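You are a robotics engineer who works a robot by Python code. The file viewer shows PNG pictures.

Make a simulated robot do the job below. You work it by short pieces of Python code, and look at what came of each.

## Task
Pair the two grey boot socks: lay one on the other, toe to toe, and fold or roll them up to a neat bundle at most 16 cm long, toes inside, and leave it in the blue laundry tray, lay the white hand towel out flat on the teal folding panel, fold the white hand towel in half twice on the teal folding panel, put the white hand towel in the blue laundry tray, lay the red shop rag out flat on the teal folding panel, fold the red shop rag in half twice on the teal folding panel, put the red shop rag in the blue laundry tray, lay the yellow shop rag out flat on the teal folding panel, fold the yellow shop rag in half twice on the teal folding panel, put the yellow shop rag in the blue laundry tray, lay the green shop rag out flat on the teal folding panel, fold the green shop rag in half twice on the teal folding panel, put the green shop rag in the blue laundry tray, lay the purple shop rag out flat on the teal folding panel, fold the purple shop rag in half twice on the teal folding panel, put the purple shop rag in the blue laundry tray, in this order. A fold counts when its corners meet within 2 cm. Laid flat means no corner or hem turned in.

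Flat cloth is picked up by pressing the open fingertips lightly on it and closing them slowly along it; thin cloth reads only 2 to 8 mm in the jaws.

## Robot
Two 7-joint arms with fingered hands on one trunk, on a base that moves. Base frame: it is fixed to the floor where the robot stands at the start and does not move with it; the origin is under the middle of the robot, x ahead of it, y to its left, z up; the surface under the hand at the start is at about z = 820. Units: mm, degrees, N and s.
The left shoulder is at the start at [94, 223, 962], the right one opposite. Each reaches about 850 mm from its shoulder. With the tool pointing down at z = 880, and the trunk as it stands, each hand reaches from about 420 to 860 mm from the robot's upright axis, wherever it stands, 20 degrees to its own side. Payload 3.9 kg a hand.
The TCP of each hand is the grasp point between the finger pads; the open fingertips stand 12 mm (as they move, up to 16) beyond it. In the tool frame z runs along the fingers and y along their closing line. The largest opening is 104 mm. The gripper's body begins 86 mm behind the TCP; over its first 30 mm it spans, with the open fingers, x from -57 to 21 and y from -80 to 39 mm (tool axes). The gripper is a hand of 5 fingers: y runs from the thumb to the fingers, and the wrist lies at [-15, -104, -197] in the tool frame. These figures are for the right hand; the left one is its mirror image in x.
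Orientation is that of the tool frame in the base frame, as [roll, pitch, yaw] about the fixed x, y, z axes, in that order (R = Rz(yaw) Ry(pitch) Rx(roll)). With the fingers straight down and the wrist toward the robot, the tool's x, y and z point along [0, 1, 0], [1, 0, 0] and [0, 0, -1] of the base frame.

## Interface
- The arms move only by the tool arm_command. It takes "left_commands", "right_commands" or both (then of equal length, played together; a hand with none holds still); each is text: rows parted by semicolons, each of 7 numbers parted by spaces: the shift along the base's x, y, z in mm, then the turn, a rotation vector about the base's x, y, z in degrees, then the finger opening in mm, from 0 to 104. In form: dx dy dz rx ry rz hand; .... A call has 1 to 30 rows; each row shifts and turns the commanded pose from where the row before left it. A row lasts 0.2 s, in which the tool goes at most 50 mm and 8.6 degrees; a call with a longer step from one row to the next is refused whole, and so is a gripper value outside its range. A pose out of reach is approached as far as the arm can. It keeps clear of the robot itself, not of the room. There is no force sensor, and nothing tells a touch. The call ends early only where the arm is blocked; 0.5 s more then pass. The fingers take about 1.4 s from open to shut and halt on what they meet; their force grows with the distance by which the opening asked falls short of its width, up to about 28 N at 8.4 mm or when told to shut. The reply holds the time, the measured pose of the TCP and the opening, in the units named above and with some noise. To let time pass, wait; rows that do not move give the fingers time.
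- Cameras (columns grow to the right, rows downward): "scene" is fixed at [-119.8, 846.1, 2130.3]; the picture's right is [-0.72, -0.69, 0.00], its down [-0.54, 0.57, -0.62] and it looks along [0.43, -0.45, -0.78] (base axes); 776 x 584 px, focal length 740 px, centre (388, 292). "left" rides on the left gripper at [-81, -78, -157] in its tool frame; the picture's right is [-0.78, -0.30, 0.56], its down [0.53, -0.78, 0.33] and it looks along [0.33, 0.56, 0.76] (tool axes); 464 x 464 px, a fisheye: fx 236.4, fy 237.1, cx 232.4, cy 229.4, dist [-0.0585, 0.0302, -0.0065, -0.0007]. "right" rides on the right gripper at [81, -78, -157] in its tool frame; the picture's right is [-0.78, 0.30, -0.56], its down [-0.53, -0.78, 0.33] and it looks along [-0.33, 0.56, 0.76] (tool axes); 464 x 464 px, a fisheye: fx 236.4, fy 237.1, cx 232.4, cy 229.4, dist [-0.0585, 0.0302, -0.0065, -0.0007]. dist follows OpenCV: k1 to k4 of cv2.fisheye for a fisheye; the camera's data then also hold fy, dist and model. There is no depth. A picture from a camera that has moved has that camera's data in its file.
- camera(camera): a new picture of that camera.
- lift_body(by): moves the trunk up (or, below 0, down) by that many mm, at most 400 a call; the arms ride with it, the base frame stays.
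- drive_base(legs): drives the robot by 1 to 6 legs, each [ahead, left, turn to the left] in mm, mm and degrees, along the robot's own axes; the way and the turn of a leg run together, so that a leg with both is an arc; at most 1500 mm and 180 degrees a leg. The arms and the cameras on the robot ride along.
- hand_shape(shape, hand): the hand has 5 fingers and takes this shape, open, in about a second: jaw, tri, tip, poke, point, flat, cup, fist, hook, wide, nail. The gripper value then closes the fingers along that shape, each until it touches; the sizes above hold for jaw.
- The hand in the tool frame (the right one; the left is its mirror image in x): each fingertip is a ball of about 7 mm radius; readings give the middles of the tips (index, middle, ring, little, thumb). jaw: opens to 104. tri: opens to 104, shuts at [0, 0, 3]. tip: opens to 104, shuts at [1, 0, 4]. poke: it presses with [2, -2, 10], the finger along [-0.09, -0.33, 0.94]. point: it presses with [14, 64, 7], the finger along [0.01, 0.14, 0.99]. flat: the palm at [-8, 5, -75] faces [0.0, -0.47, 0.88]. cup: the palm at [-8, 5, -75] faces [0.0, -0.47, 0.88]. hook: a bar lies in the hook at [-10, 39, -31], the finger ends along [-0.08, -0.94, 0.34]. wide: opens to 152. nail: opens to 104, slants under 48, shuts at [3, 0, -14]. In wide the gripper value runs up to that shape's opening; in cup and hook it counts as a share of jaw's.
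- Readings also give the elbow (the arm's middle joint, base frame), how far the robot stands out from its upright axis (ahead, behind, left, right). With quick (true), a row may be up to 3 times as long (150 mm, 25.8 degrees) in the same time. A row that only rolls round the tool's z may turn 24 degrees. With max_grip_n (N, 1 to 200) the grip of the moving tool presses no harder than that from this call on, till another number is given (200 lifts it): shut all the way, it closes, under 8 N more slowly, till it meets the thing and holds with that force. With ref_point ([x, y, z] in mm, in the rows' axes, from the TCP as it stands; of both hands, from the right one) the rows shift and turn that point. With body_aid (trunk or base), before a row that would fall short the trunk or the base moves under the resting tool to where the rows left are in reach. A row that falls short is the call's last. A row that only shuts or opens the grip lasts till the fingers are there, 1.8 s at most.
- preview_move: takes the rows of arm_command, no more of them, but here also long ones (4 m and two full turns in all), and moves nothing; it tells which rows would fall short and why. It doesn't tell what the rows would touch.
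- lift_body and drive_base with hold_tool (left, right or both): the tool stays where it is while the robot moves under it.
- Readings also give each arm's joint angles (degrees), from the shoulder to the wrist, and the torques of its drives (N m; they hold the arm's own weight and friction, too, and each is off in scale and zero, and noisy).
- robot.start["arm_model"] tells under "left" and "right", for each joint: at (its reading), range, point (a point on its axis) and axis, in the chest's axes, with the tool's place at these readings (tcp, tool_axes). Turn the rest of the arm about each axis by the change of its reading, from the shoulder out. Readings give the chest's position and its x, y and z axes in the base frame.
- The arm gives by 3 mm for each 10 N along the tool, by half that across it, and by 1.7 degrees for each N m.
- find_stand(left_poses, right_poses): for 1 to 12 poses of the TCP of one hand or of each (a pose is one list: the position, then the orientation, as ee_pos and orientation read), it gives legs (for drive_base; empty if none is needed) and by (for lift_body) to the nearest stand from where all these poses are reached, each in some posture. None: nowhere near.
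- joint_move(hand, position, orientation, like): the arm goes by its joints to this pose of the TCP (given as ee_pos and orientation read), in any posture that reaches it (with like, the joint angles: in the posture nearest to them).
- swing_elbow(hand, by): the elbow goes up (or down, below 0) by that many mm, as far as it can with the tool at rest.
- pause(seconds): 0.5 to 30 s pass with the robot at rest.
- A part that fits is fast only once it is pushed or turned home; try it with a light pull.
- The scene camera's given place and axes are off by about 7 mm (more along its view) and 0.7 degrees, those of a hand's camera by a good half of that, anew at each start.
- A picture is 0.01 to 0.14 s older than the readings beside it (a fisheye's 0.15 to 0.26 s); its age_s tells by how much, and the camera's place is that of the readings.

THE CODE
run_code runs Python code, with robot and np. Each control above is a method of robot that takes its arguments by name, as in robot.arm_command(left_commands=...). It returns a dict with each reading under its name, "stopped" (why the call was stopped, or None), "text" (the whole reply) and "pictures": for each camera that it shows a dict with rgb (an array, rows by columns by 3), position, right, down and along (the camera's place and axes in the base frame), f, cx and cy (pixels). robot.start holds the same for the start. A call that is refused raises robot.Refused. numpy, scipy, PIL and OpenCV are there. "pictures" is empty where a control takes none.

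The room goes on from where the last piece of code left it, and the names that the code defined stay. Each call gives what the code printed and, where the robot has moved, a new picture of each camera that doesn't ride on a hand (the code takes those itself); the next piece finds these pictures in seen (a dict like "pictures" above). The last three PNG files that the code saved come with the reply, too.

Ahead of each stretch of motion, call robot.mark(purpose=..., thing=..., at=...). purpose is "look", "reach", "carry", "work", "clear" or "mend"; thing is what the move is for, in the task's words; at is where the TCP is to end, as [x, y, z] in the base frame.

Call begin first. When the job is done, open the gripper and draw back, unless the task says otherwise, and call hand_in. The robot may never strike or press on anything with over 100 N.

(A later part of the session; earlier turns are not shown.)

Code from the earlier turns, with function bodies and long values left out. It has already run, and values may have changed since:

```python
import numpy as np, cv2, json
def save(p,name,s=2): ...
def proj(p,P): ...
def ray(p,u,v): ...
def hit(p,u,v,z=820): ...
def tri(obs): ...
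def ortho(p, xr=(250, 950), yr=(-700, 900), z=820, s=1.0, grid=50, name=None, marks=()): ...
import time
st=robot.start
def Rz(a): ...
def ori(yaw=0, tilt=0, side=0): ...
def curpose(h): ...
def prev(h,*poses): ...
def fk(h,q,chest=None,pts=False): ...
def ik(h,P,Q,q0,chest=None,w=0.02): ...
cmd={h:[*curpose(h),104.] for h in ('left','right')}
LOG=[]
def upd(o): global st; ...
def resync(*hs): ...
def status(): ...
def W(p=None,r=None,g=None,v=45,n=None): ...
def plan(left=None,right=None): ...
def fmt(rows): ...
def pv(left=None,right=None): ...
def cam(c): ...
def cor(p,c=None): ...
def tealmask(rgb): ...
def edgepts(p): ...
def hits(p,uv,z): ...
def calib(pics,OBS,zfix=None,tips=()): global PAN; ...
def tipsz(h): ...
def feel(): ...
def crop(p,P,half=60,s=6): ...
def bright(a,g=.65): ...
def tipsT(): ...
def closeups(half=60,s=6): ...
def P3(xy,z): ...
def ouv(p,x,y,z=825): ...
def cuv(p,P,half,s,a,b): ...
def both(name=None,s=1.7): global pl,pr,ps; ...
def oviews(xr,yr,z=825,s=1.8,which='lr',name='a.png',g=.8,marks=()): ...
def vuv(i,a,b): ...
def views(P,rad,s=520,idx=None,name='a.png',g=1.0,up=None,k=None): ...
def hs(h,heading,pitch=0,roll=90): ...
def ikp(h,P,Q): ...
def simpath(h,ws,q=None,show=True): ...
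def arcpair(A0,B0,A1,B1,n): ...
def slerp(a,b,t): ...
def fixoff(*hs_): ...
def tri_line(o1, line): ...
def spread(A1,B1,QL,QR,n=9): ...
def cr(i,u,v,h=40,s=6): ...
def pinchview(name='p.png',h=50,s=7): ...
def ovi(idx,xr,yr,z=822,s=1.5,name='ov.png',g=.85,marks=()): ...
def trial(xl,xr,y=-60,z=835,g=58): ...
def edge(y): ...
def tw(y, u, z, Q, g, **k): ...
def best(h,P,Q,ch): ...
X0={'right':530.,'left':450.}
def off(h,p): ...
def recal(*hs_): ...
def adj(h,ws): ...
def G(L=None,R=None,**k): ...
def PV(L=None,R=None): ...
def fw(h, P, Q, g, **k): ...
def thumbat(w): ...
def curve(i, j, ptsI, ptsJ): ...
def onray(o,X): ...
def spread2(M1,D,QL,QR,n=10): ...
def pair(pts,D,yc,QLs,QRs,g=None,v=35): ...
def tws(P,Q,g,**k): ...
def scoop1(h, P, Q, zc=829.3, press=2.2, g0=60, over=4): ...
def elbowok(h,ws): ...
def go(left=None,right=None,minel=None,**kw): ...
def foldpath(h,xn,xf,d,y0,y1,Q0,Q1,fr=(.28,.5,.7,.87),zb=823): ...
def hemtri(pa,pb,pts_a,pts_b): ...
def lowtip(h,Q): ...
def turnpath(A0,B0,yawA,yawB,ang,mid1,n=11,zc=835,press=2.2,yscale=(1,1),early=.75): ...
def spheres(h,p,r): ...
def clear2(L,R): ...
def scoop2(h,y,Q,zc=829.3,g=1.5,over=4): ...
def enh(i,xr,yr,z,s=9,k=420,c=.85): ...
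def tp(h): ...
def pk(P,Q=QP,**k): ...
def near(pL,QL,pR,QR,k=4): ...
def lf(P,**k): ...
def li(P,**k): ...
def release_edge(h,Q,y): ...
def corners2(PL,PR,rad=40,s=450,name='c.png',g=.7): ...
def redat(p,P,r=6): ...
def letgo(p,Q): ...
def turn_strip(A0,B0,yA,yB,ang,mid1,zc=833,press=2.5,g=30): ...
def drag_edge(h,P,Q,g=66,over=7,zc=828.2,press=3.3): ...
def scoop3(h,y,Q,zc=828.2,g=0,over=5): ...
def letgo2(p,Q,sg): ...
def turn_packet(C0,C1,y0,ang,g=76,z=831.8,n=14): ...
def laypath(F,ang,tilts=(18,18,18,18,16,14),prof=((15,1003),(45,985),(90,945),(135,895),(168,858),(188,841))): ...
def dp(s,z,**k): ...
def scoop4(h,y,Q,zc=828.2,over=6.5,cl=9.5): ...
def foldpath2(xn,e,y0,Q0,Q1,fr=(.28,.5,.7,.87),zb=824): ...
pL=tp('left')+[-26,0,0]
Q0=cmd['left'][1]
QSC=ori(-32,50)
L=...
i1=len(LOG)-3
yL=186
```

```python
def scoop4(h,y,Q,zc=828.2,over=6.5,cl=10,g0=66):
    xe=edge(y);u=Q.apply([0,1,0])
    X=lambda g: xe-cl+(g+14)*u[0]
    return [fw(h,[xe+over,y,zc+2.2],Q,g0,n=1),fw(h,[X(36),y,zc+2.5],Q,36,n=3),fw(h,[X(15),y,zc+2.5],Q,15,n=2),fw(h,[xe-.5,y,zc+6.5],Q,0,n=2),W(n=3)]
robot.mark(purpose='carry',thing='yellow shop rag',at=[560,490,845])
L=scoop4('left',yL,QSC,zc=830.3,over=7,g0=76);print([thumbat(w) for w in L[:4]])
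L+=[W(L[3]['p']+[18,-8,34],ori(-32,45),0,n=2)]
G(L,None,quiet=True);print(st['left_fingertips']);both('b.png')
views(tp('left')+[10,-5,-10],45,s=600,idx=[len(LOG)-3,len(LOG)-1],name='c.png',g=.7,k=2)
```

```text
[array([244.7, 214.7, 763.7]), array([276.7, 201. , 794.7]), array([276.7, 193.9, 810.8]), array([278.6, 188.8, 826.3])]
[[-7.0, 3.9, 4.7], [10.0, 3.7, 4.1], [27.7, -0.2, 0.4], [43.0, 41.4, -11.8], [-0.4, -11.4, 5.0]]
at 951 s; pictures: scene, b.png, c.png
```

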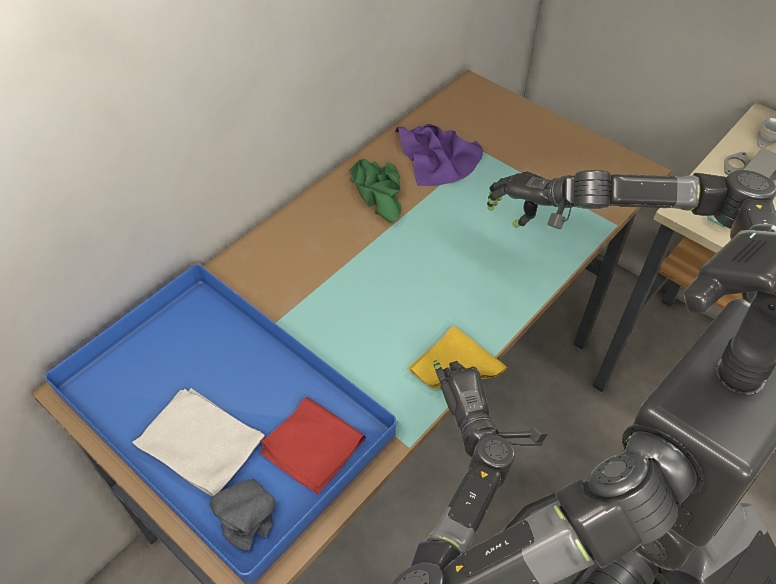

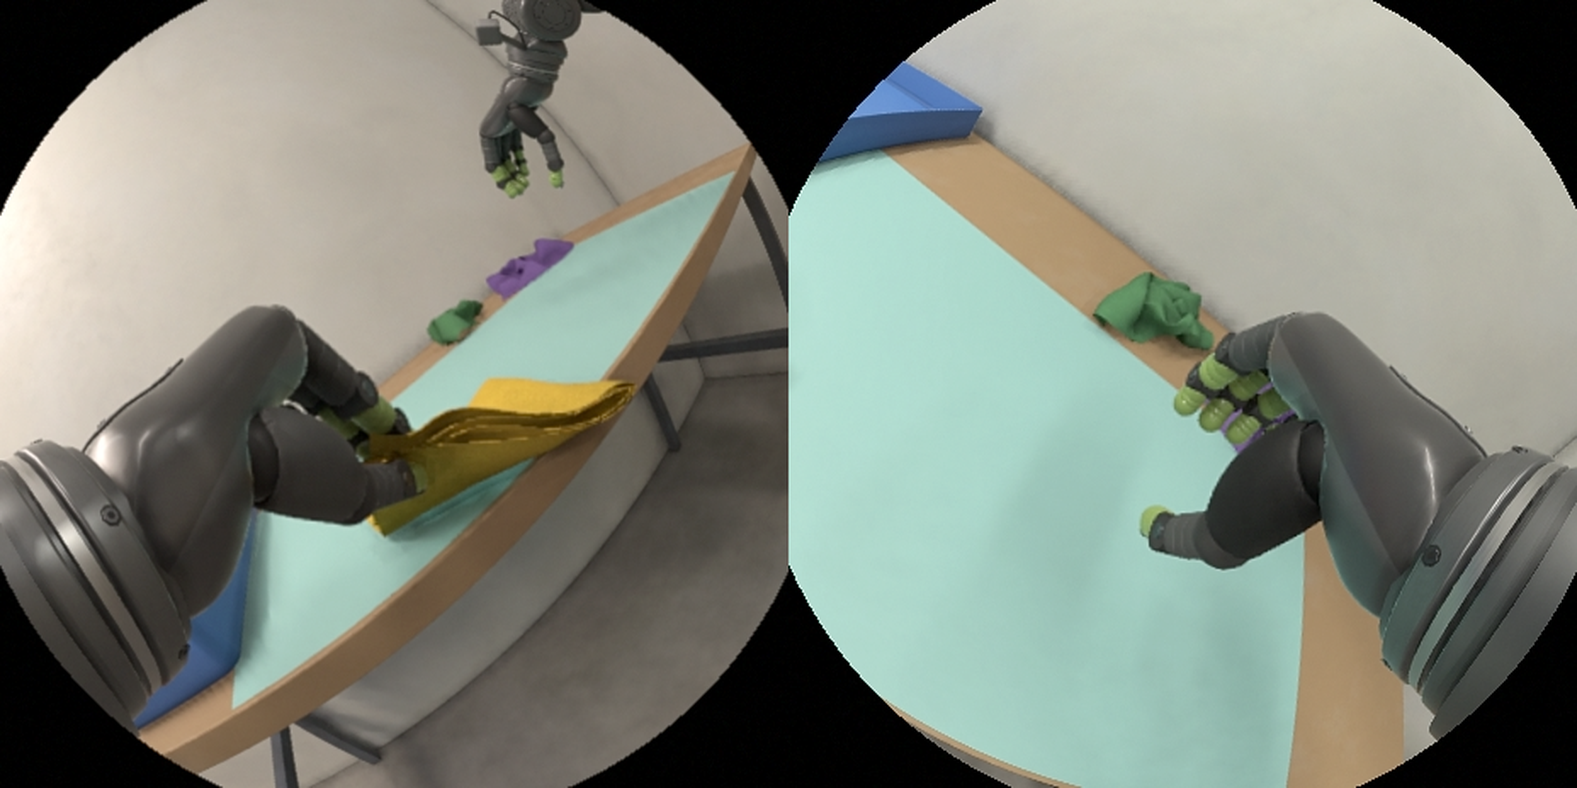

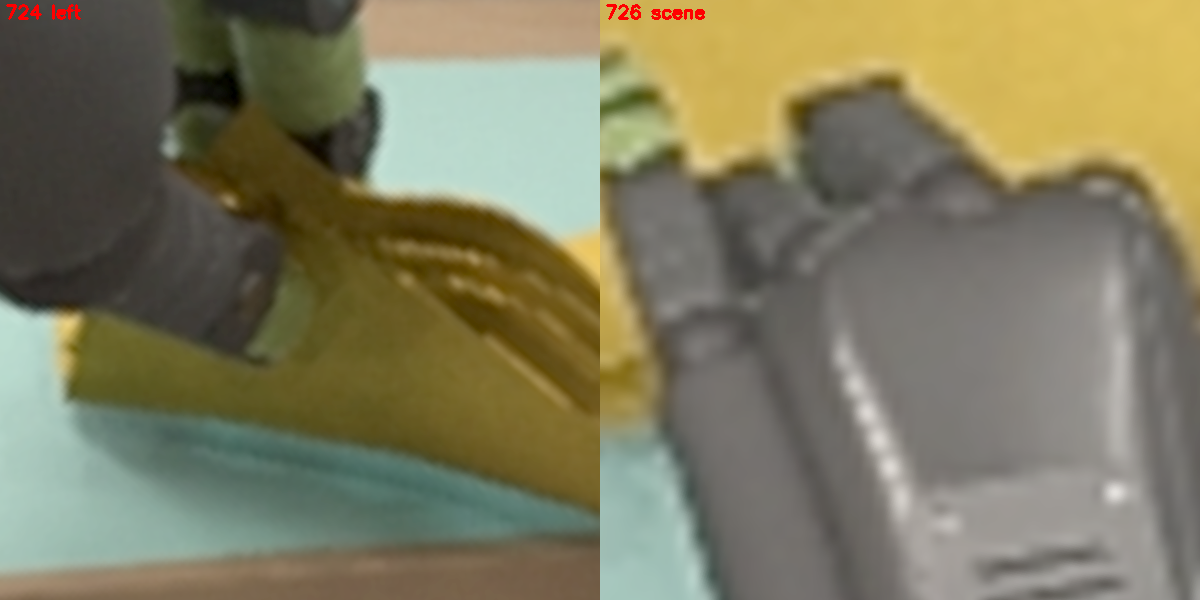

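```python
QC=ori(-38,18)
L=[W([335,160,935],ori(-34,35),v=30),W([385,160,1015],ori(-35,24),v=30),W([425,230,1078],ori(-34,18),v=35)]
print(PV(L,None));G(L,None,quiet=True)
o=upd(robot.drive_base(legs=[[125,0,0]]));resync();print(o['stopped'],st['robot x, y, heading'])
for h in ('left','right'): X0[h]=cmd[h][0][0]
L=[W([675,400,1078],ori(-33,18),v=36),W([695,404,1040],ori(-32,18),v=20)]
print(PV(L,None));G(L,None,quiet=True);time.sleep(.5);both('b.png')
views([700,400,950],130,s=600,name='a.png',g=.8,k=3,up=[0,0,1])
```

```text
left maxerr 0 min elbow z 1035 min wrist z 968 q [112, 55, -97, 107, 80, -43, 28] elbow [103.0, 560.0, 1206.0] wrist [301.0, 332.0, 1235.0]
every row is in reach
None [2.1, 77.7, -0.3]
left maxerr 0 min elbow z 1163 min wrist z 1197 q [98, 48, -88, 57, 115, -46, -31] elbow [268.0, 533.0, 1163.0] wrist [567.0, 502.0, 1197.0]
every row is in reach
at 961 s; pictures: scene, b.png, a.png
```

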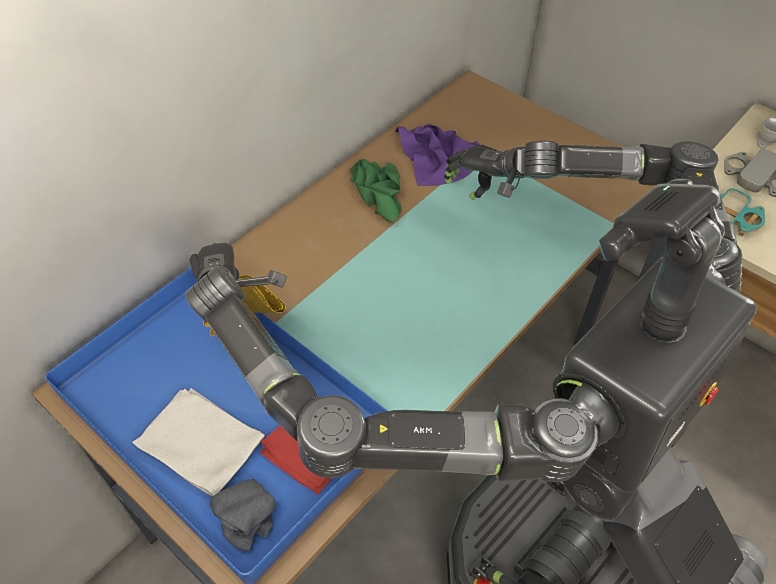

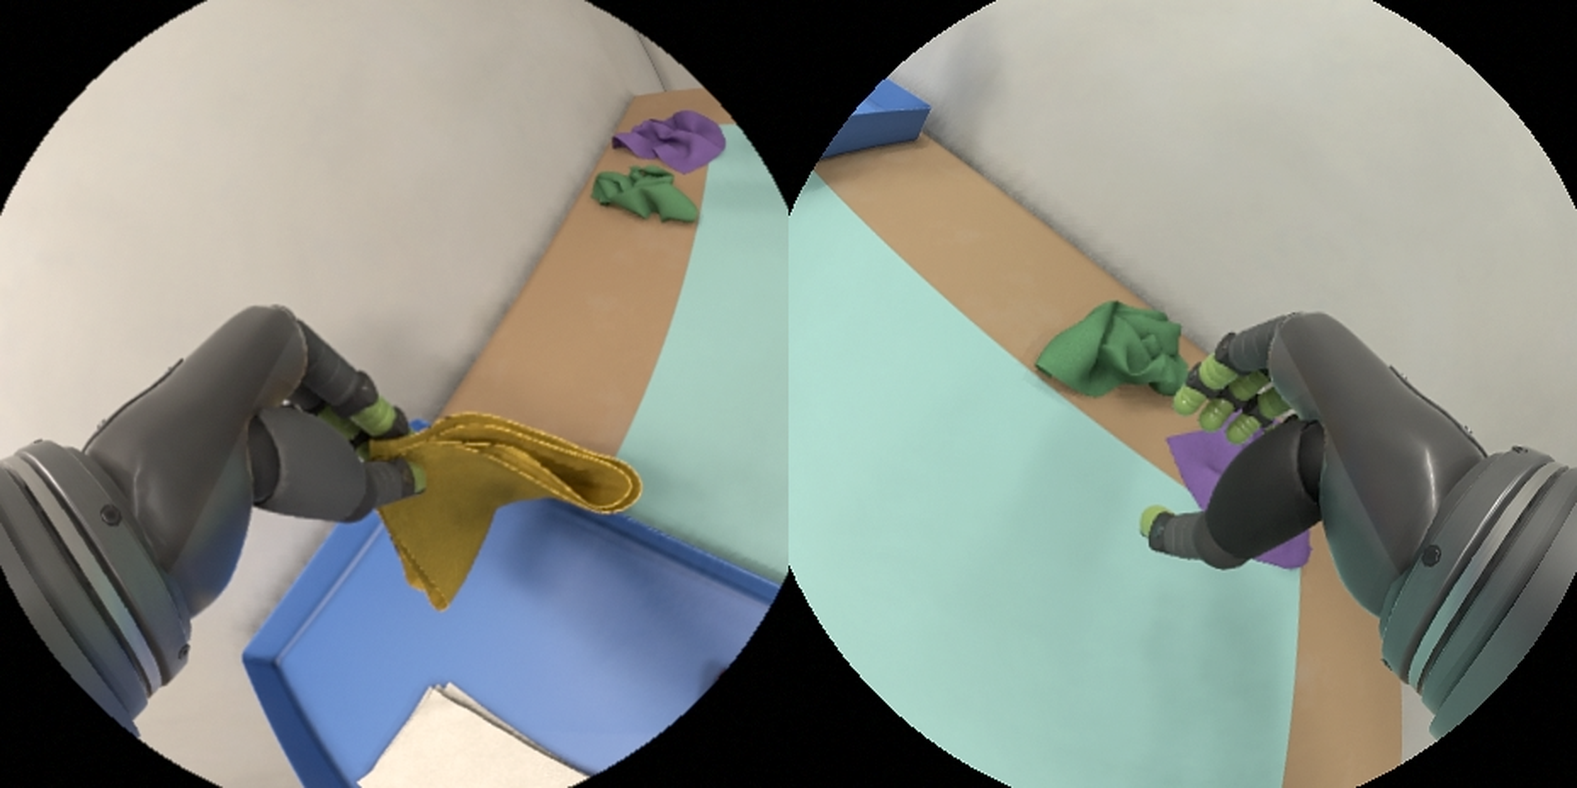

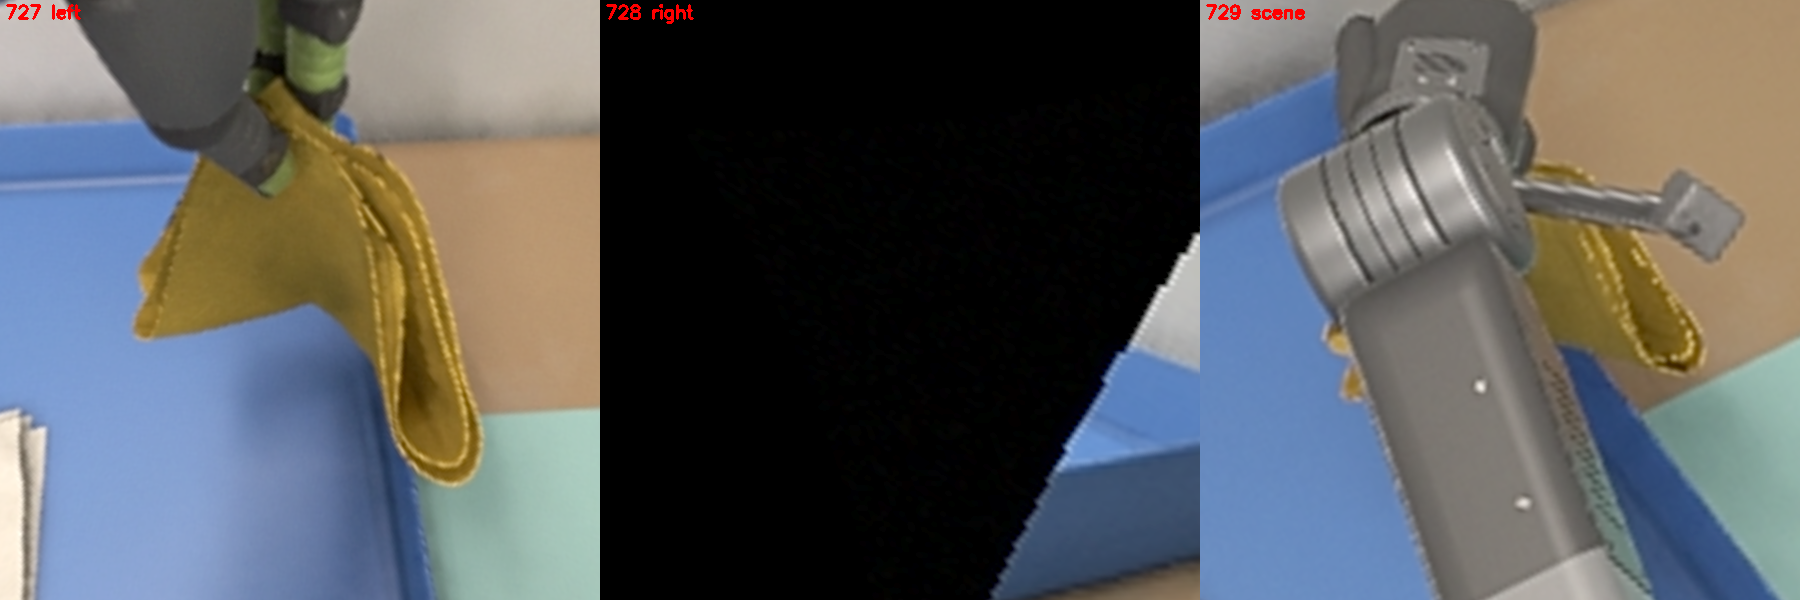

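```python
print([(i,LOG[i]['name'],np.round(LOG[i]['position'])) for i in range(580,596)])
ims=[bright(LOG[i]['rgb'],.85) for i in (586,589,727)]
save(np.hstack(ims),'c.png',1.2)
print('wing R',tri([vuv(727,447,485),vuv(729,1680,373)]),'wing L',tri([vuv(727,143,338),vuv(729,1352,400)]),tri([vuv(727,142,290),vuv(729,1332,345)]))
```

```text
[(580, 'left', array([ 80., 213., 836.])), (581, 'right', array([ 331., -111., 1071.])), (582, 'scene', array([-120.,  846., 2130.])), (583, 'left', array([118., 187., 922.])), (584, 'right', array([ 331., -111., 1070.])), (585, 'scene', array([-120.,  846., 2130.])), (586, 'left', array([ 356.,  425., 1165.])), (587, 'right', array([ 331., -111., 1070.])), (588, 'scene', array([-120.,  846., 2130.])), (589, 'left', array([ 277.,  492., 1020.])), (590, 'right', array([ 330., -111., 1070.])), (591, 'scene', array([-120.,  846., 2130.])), (592, 'left', array([238., 505., 982.])), (593, 'right', array([ 330., -111., 1069.])), (594, 'scene', array([-120.,  846., 2130.])), (595, 'left', array([ 295.,  457., 1074.]))]
wing R (array([613.3, 356.9, 972.1]), [3.1, 3.1]) wing L (array([697.8, 472.9, 924.6]), [0.7, 0.7]) (array([716.1, 472.4, 939.9]), [2.2, 2.2])
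at 961 s; pictures: c.png
```

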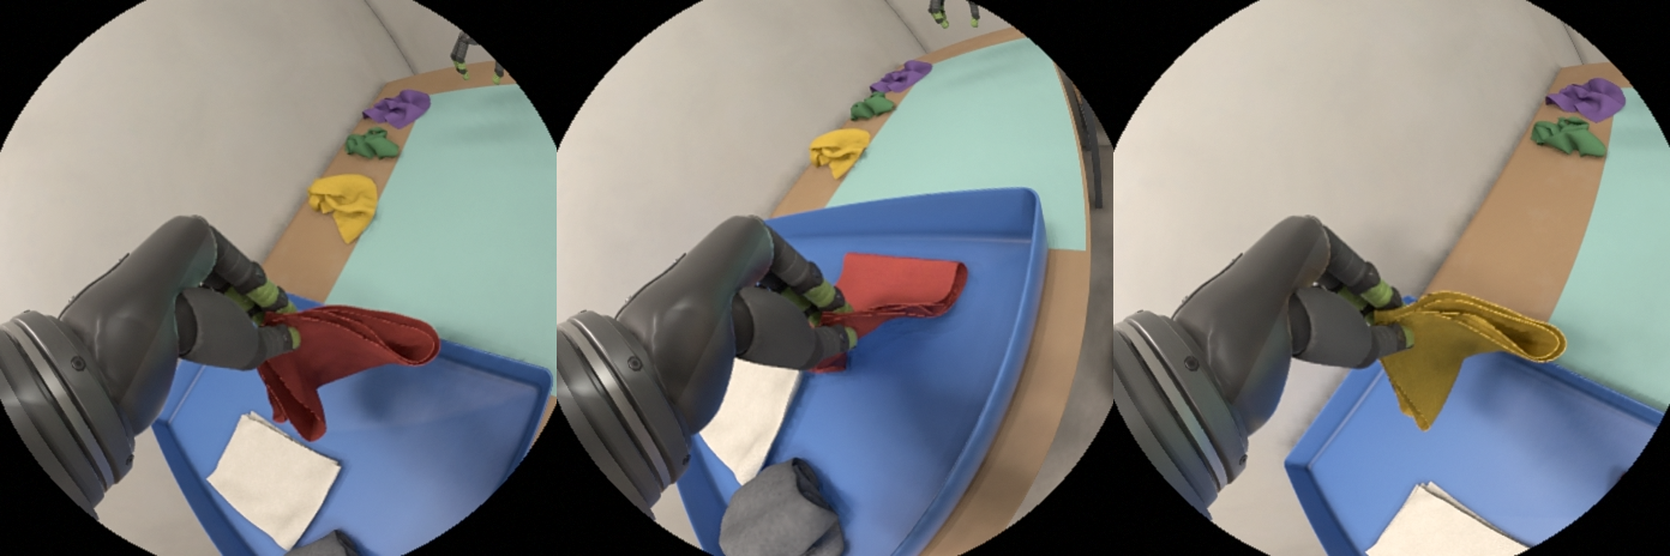

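```python
E=np.array([556,478.]);d=np.array([695,404.])-E;d/=np.linalg.norm(d)
L=[W([*(E+d*r),z],ori(-33,t),v=26) for r,z,t in [(150,1000,18),(125,975,18),(90,940,18),(50,895,18)]]
print(PV(L,None));G(L,None,quiet=True);both('b.png')
oviews((490,760),(330,600),z=828,s=2.4,which='ls',name='a.png',g=.85)
```

```text
left maxerr 0 min elbow z 1110 min wrist z 1051 q [81, 66, -88, 78, 122, -30, -44] elbow [180.0, 597.0, 1110.0] wrist [474.0, 554.0, 1051.0]
every row is in reach
at 963 s; pictures: scene, b.png, a.png
```

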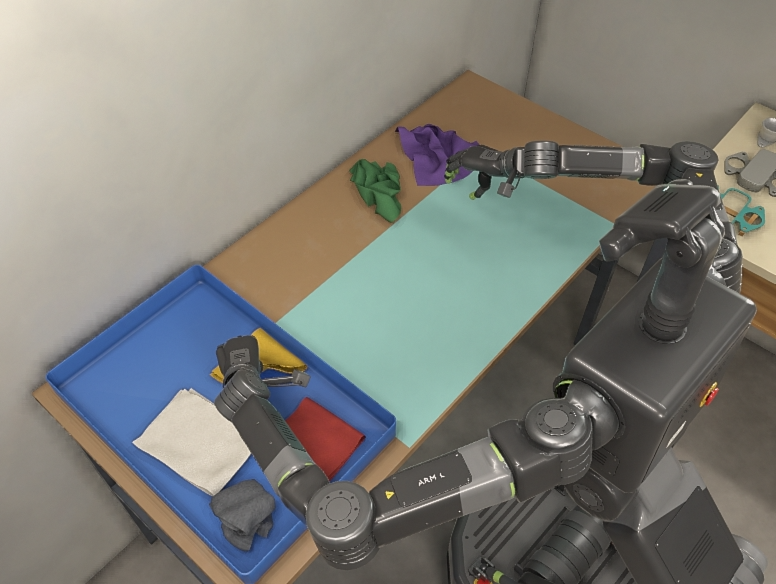

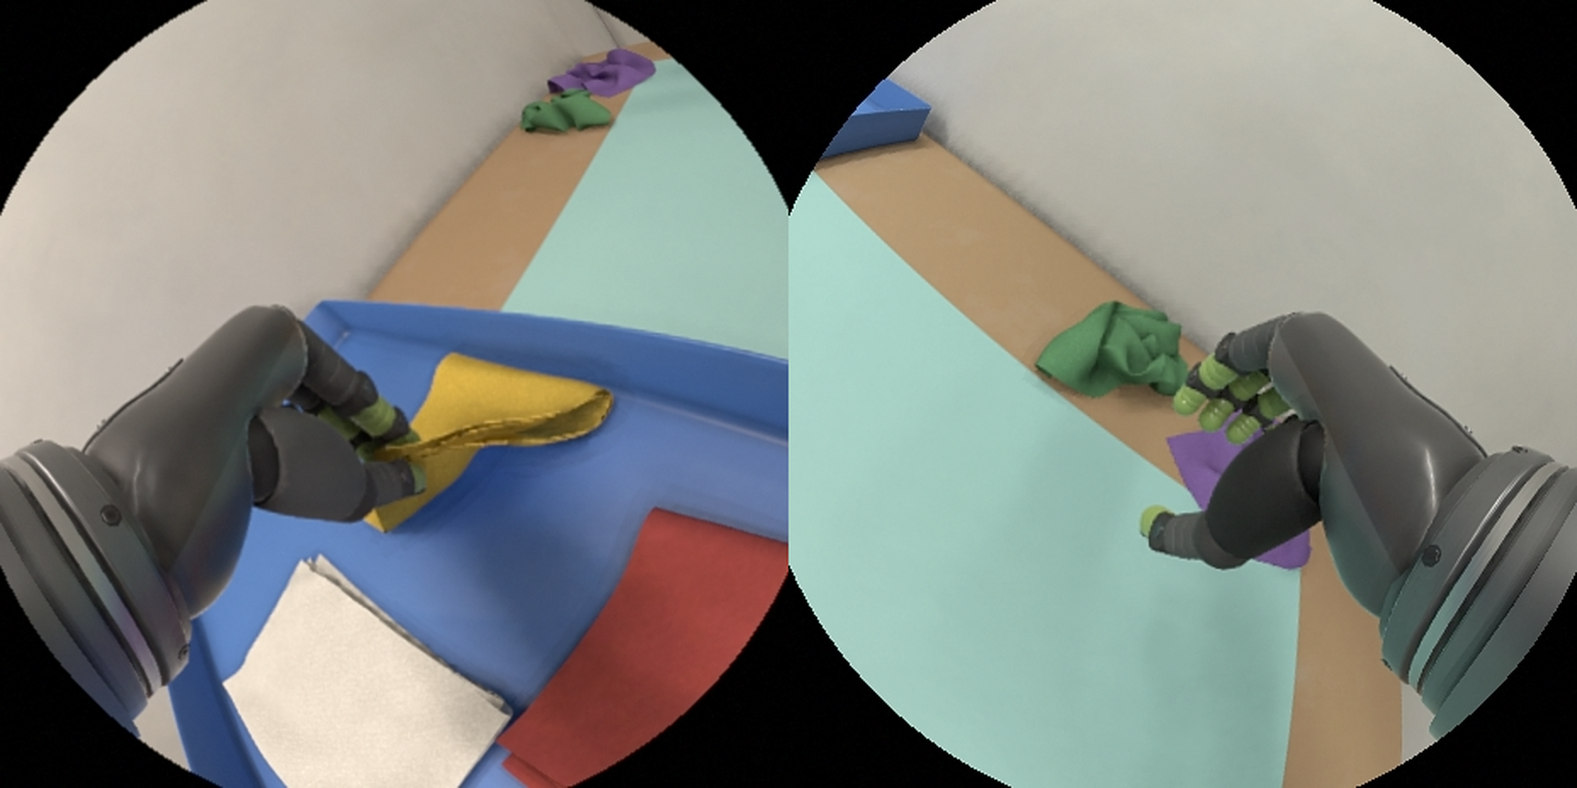

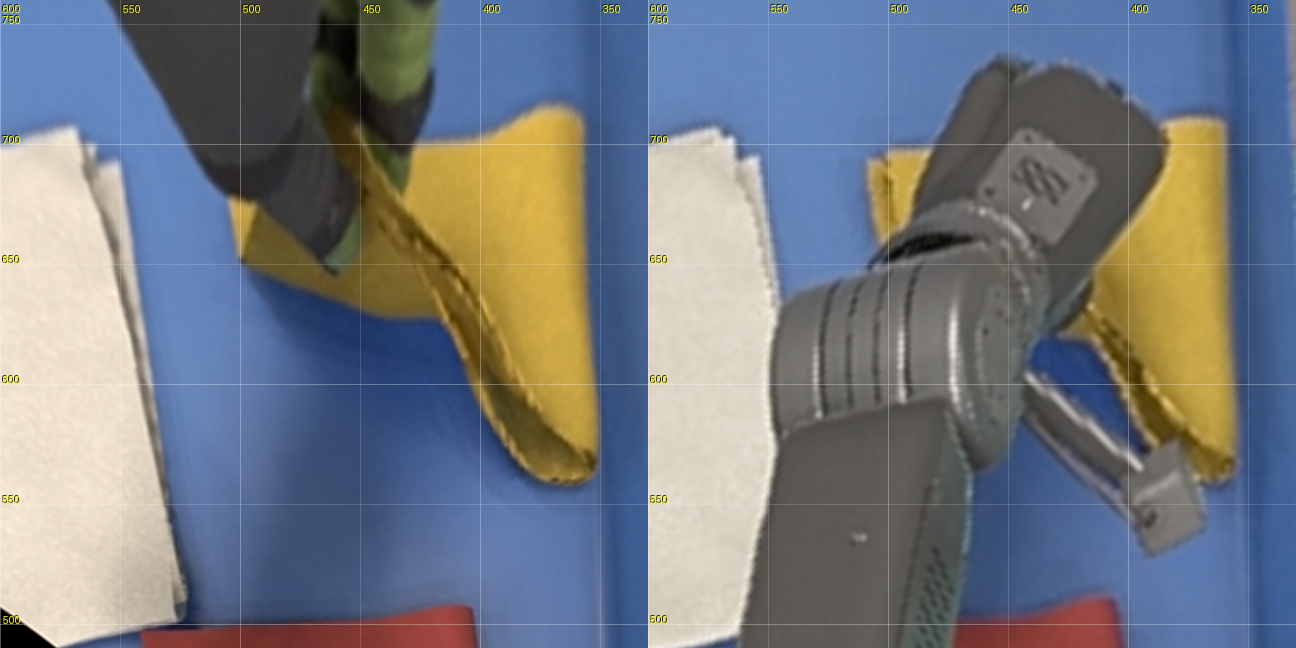

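```python
L=[W([578,472,870],ori(-35,16),v=18),W([560,484,846],ori(-36,13),v=14)]
print(PV(L,None));G(L,None,quiet=True);both('b.png')
oviews((490,760),(330,600),z=828,s=2.4,which='ls',name='a.png',g=.85)
```

```text
left maxerr 0 min elbow z 1098 min wrist z 1015 q [74, 69, -86, 77, 126, -34, -53] elbow [160.0, 604.0, 1098.0] wrist [451.0, 582.0, 1015.0]
every row is in reach
at 964 s; pictures: scene, b.png, a.png
```

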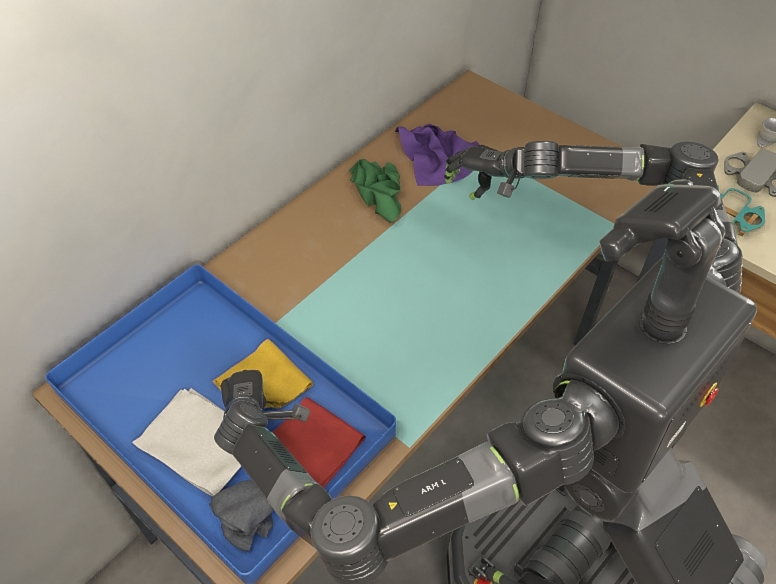

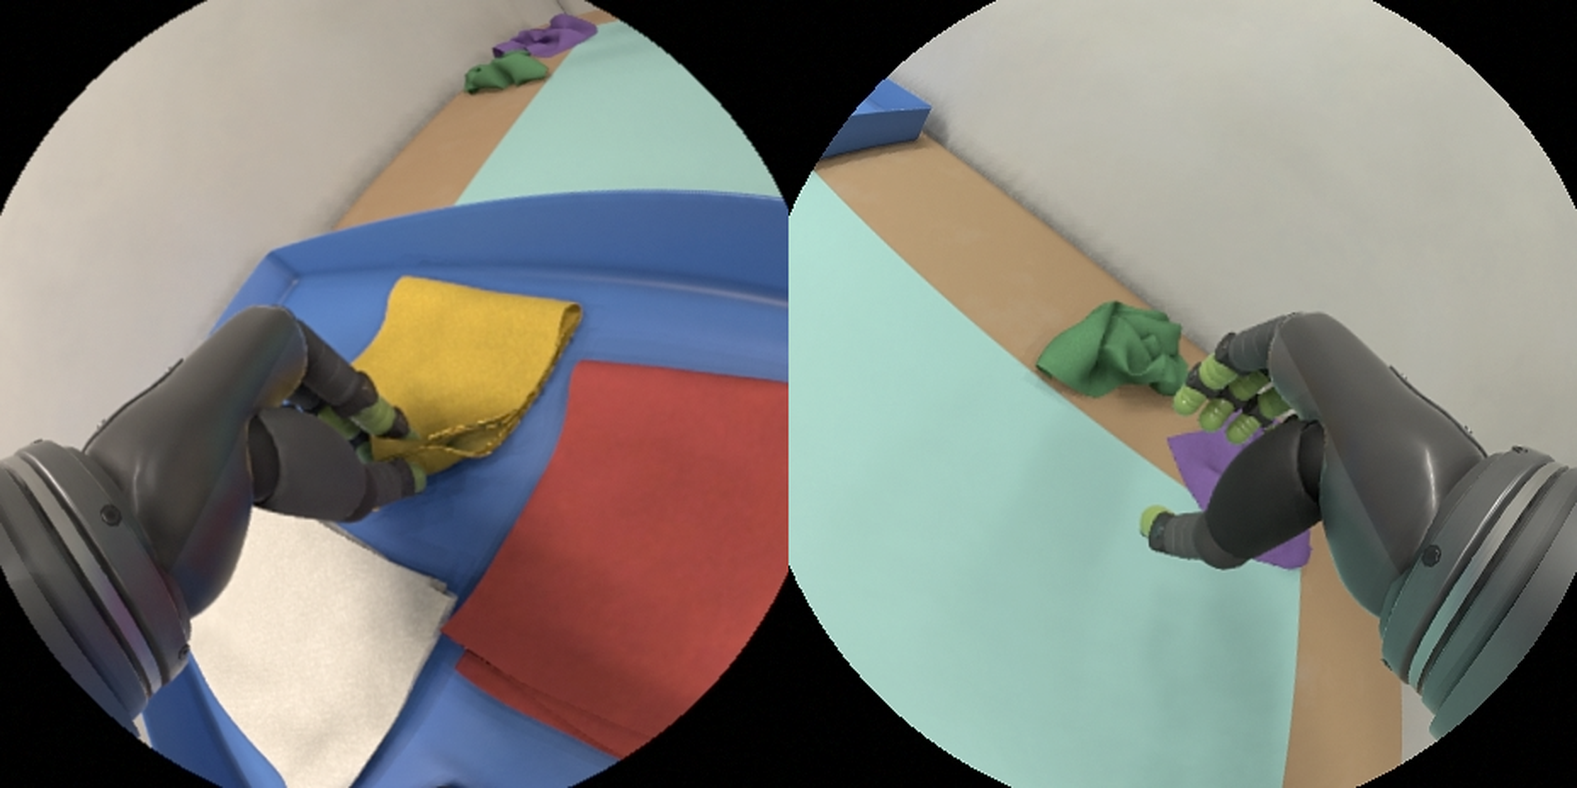

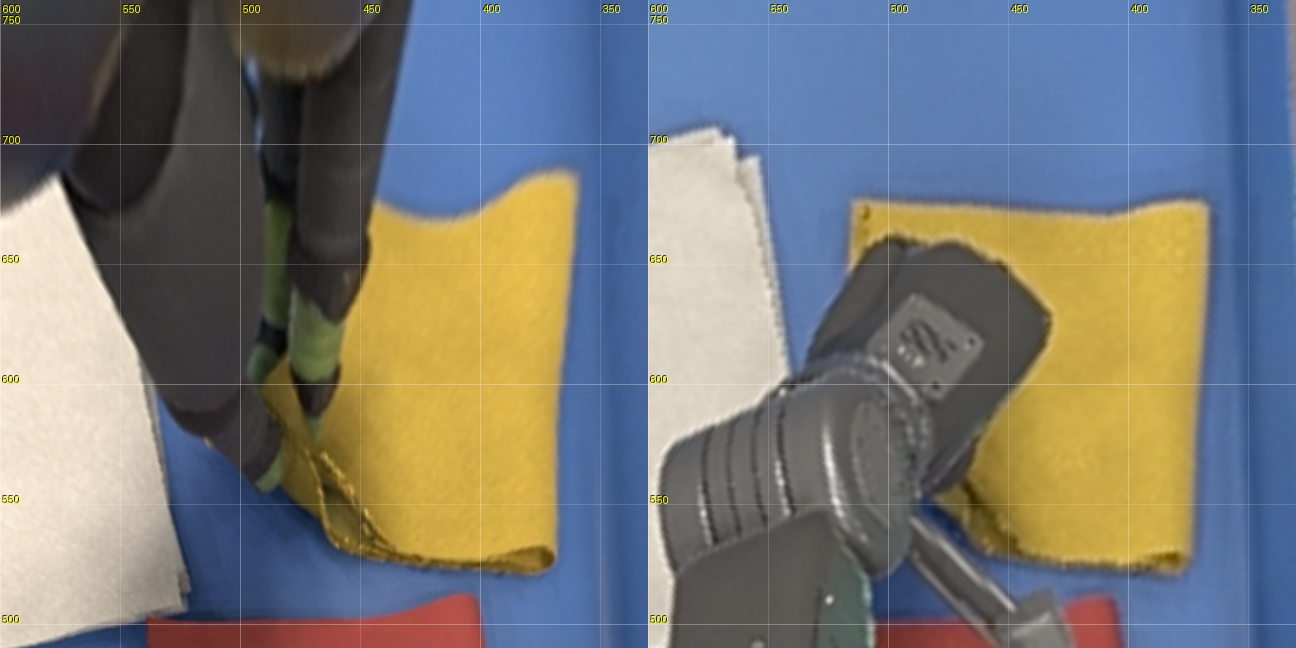

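```python
robot.mark(purpose='clear',thing='yellow shop rag',at=[600,440,935])
Q=cmd['left'][1];F=tp('left')+Q.apply([2.5,7,3.6])+[0,0,-4]
L=[fw('left',F,Q,0,n=1),fw('left',F+[0,0,4],Q,16,n=2),fw('left',F+[0,0,22],Q,26,n=2),W([600,430,935],ori(-33,8),40,n=3)]
G(L,None,quiet=True);recal();both('b.png')
oviews((490,760),(330,600),z=828,s=2.4,which='ls',name='a.png',g=.85)
corners2([532,515,830],[672,512,830],rad=30,g=.8)
```

```text
at 967 s; pictures: scene, b.png, a.png, c.png
```

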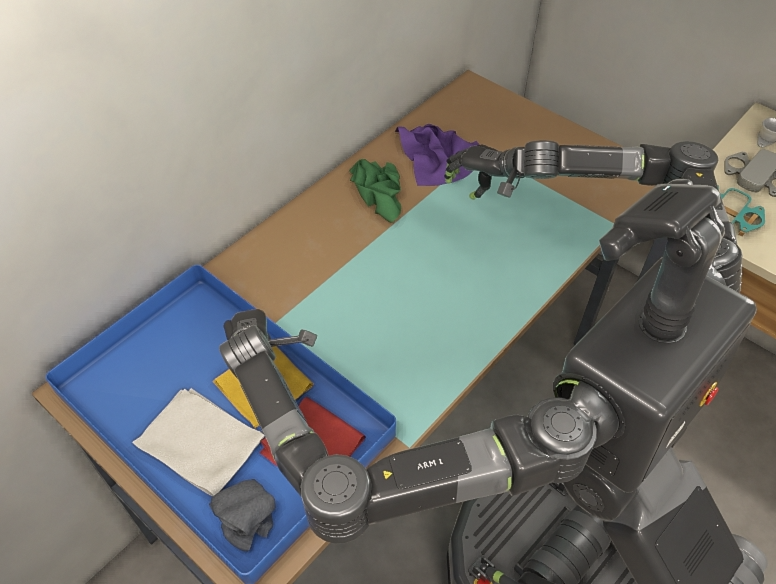

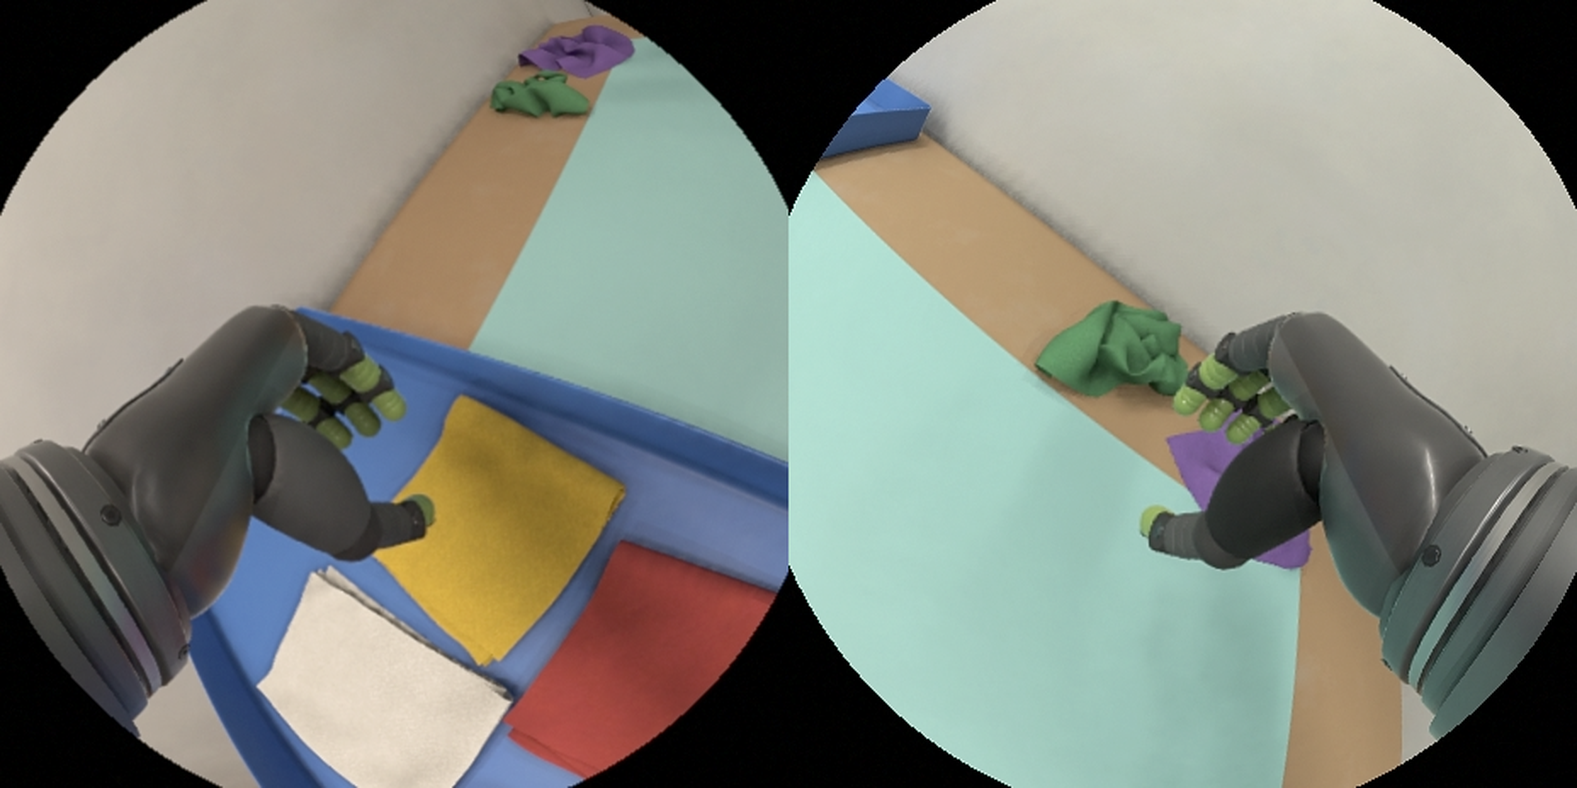

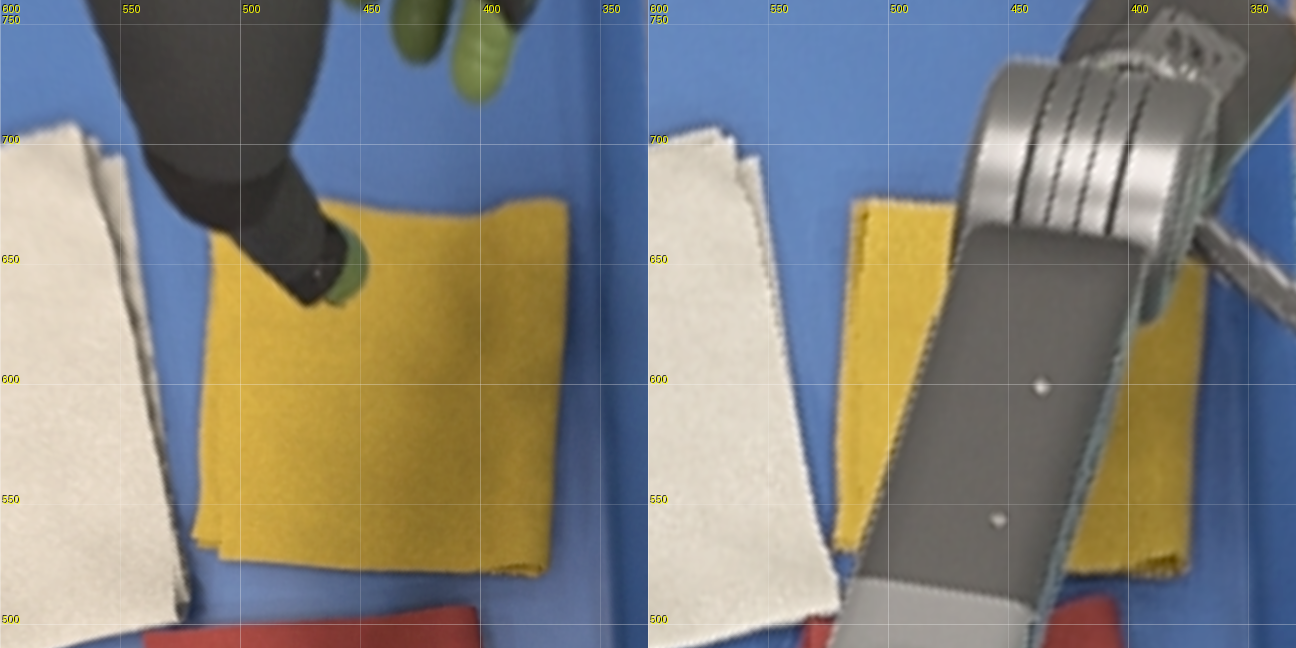

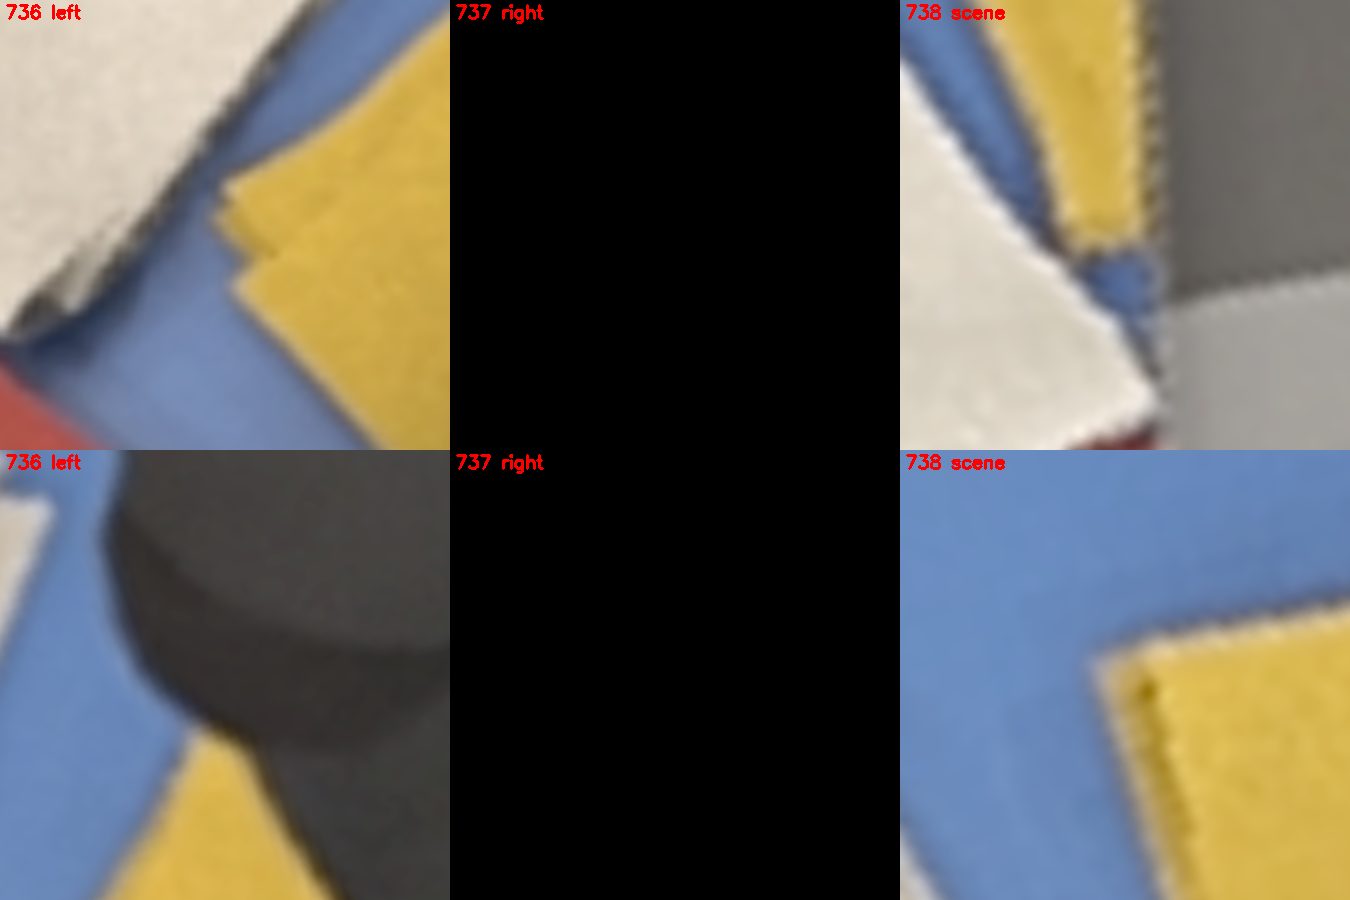

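```python
views((815,-135,840),135,s=520,name='a.png',g=.6,idx=[604,737,738,706,707,710])
views((760,-95,835),70,s=520,name='c.png',g=.55,idx=[604,737,738,706,707,614])
```

```text
at 967 s; pictures: a.png, c.png
```

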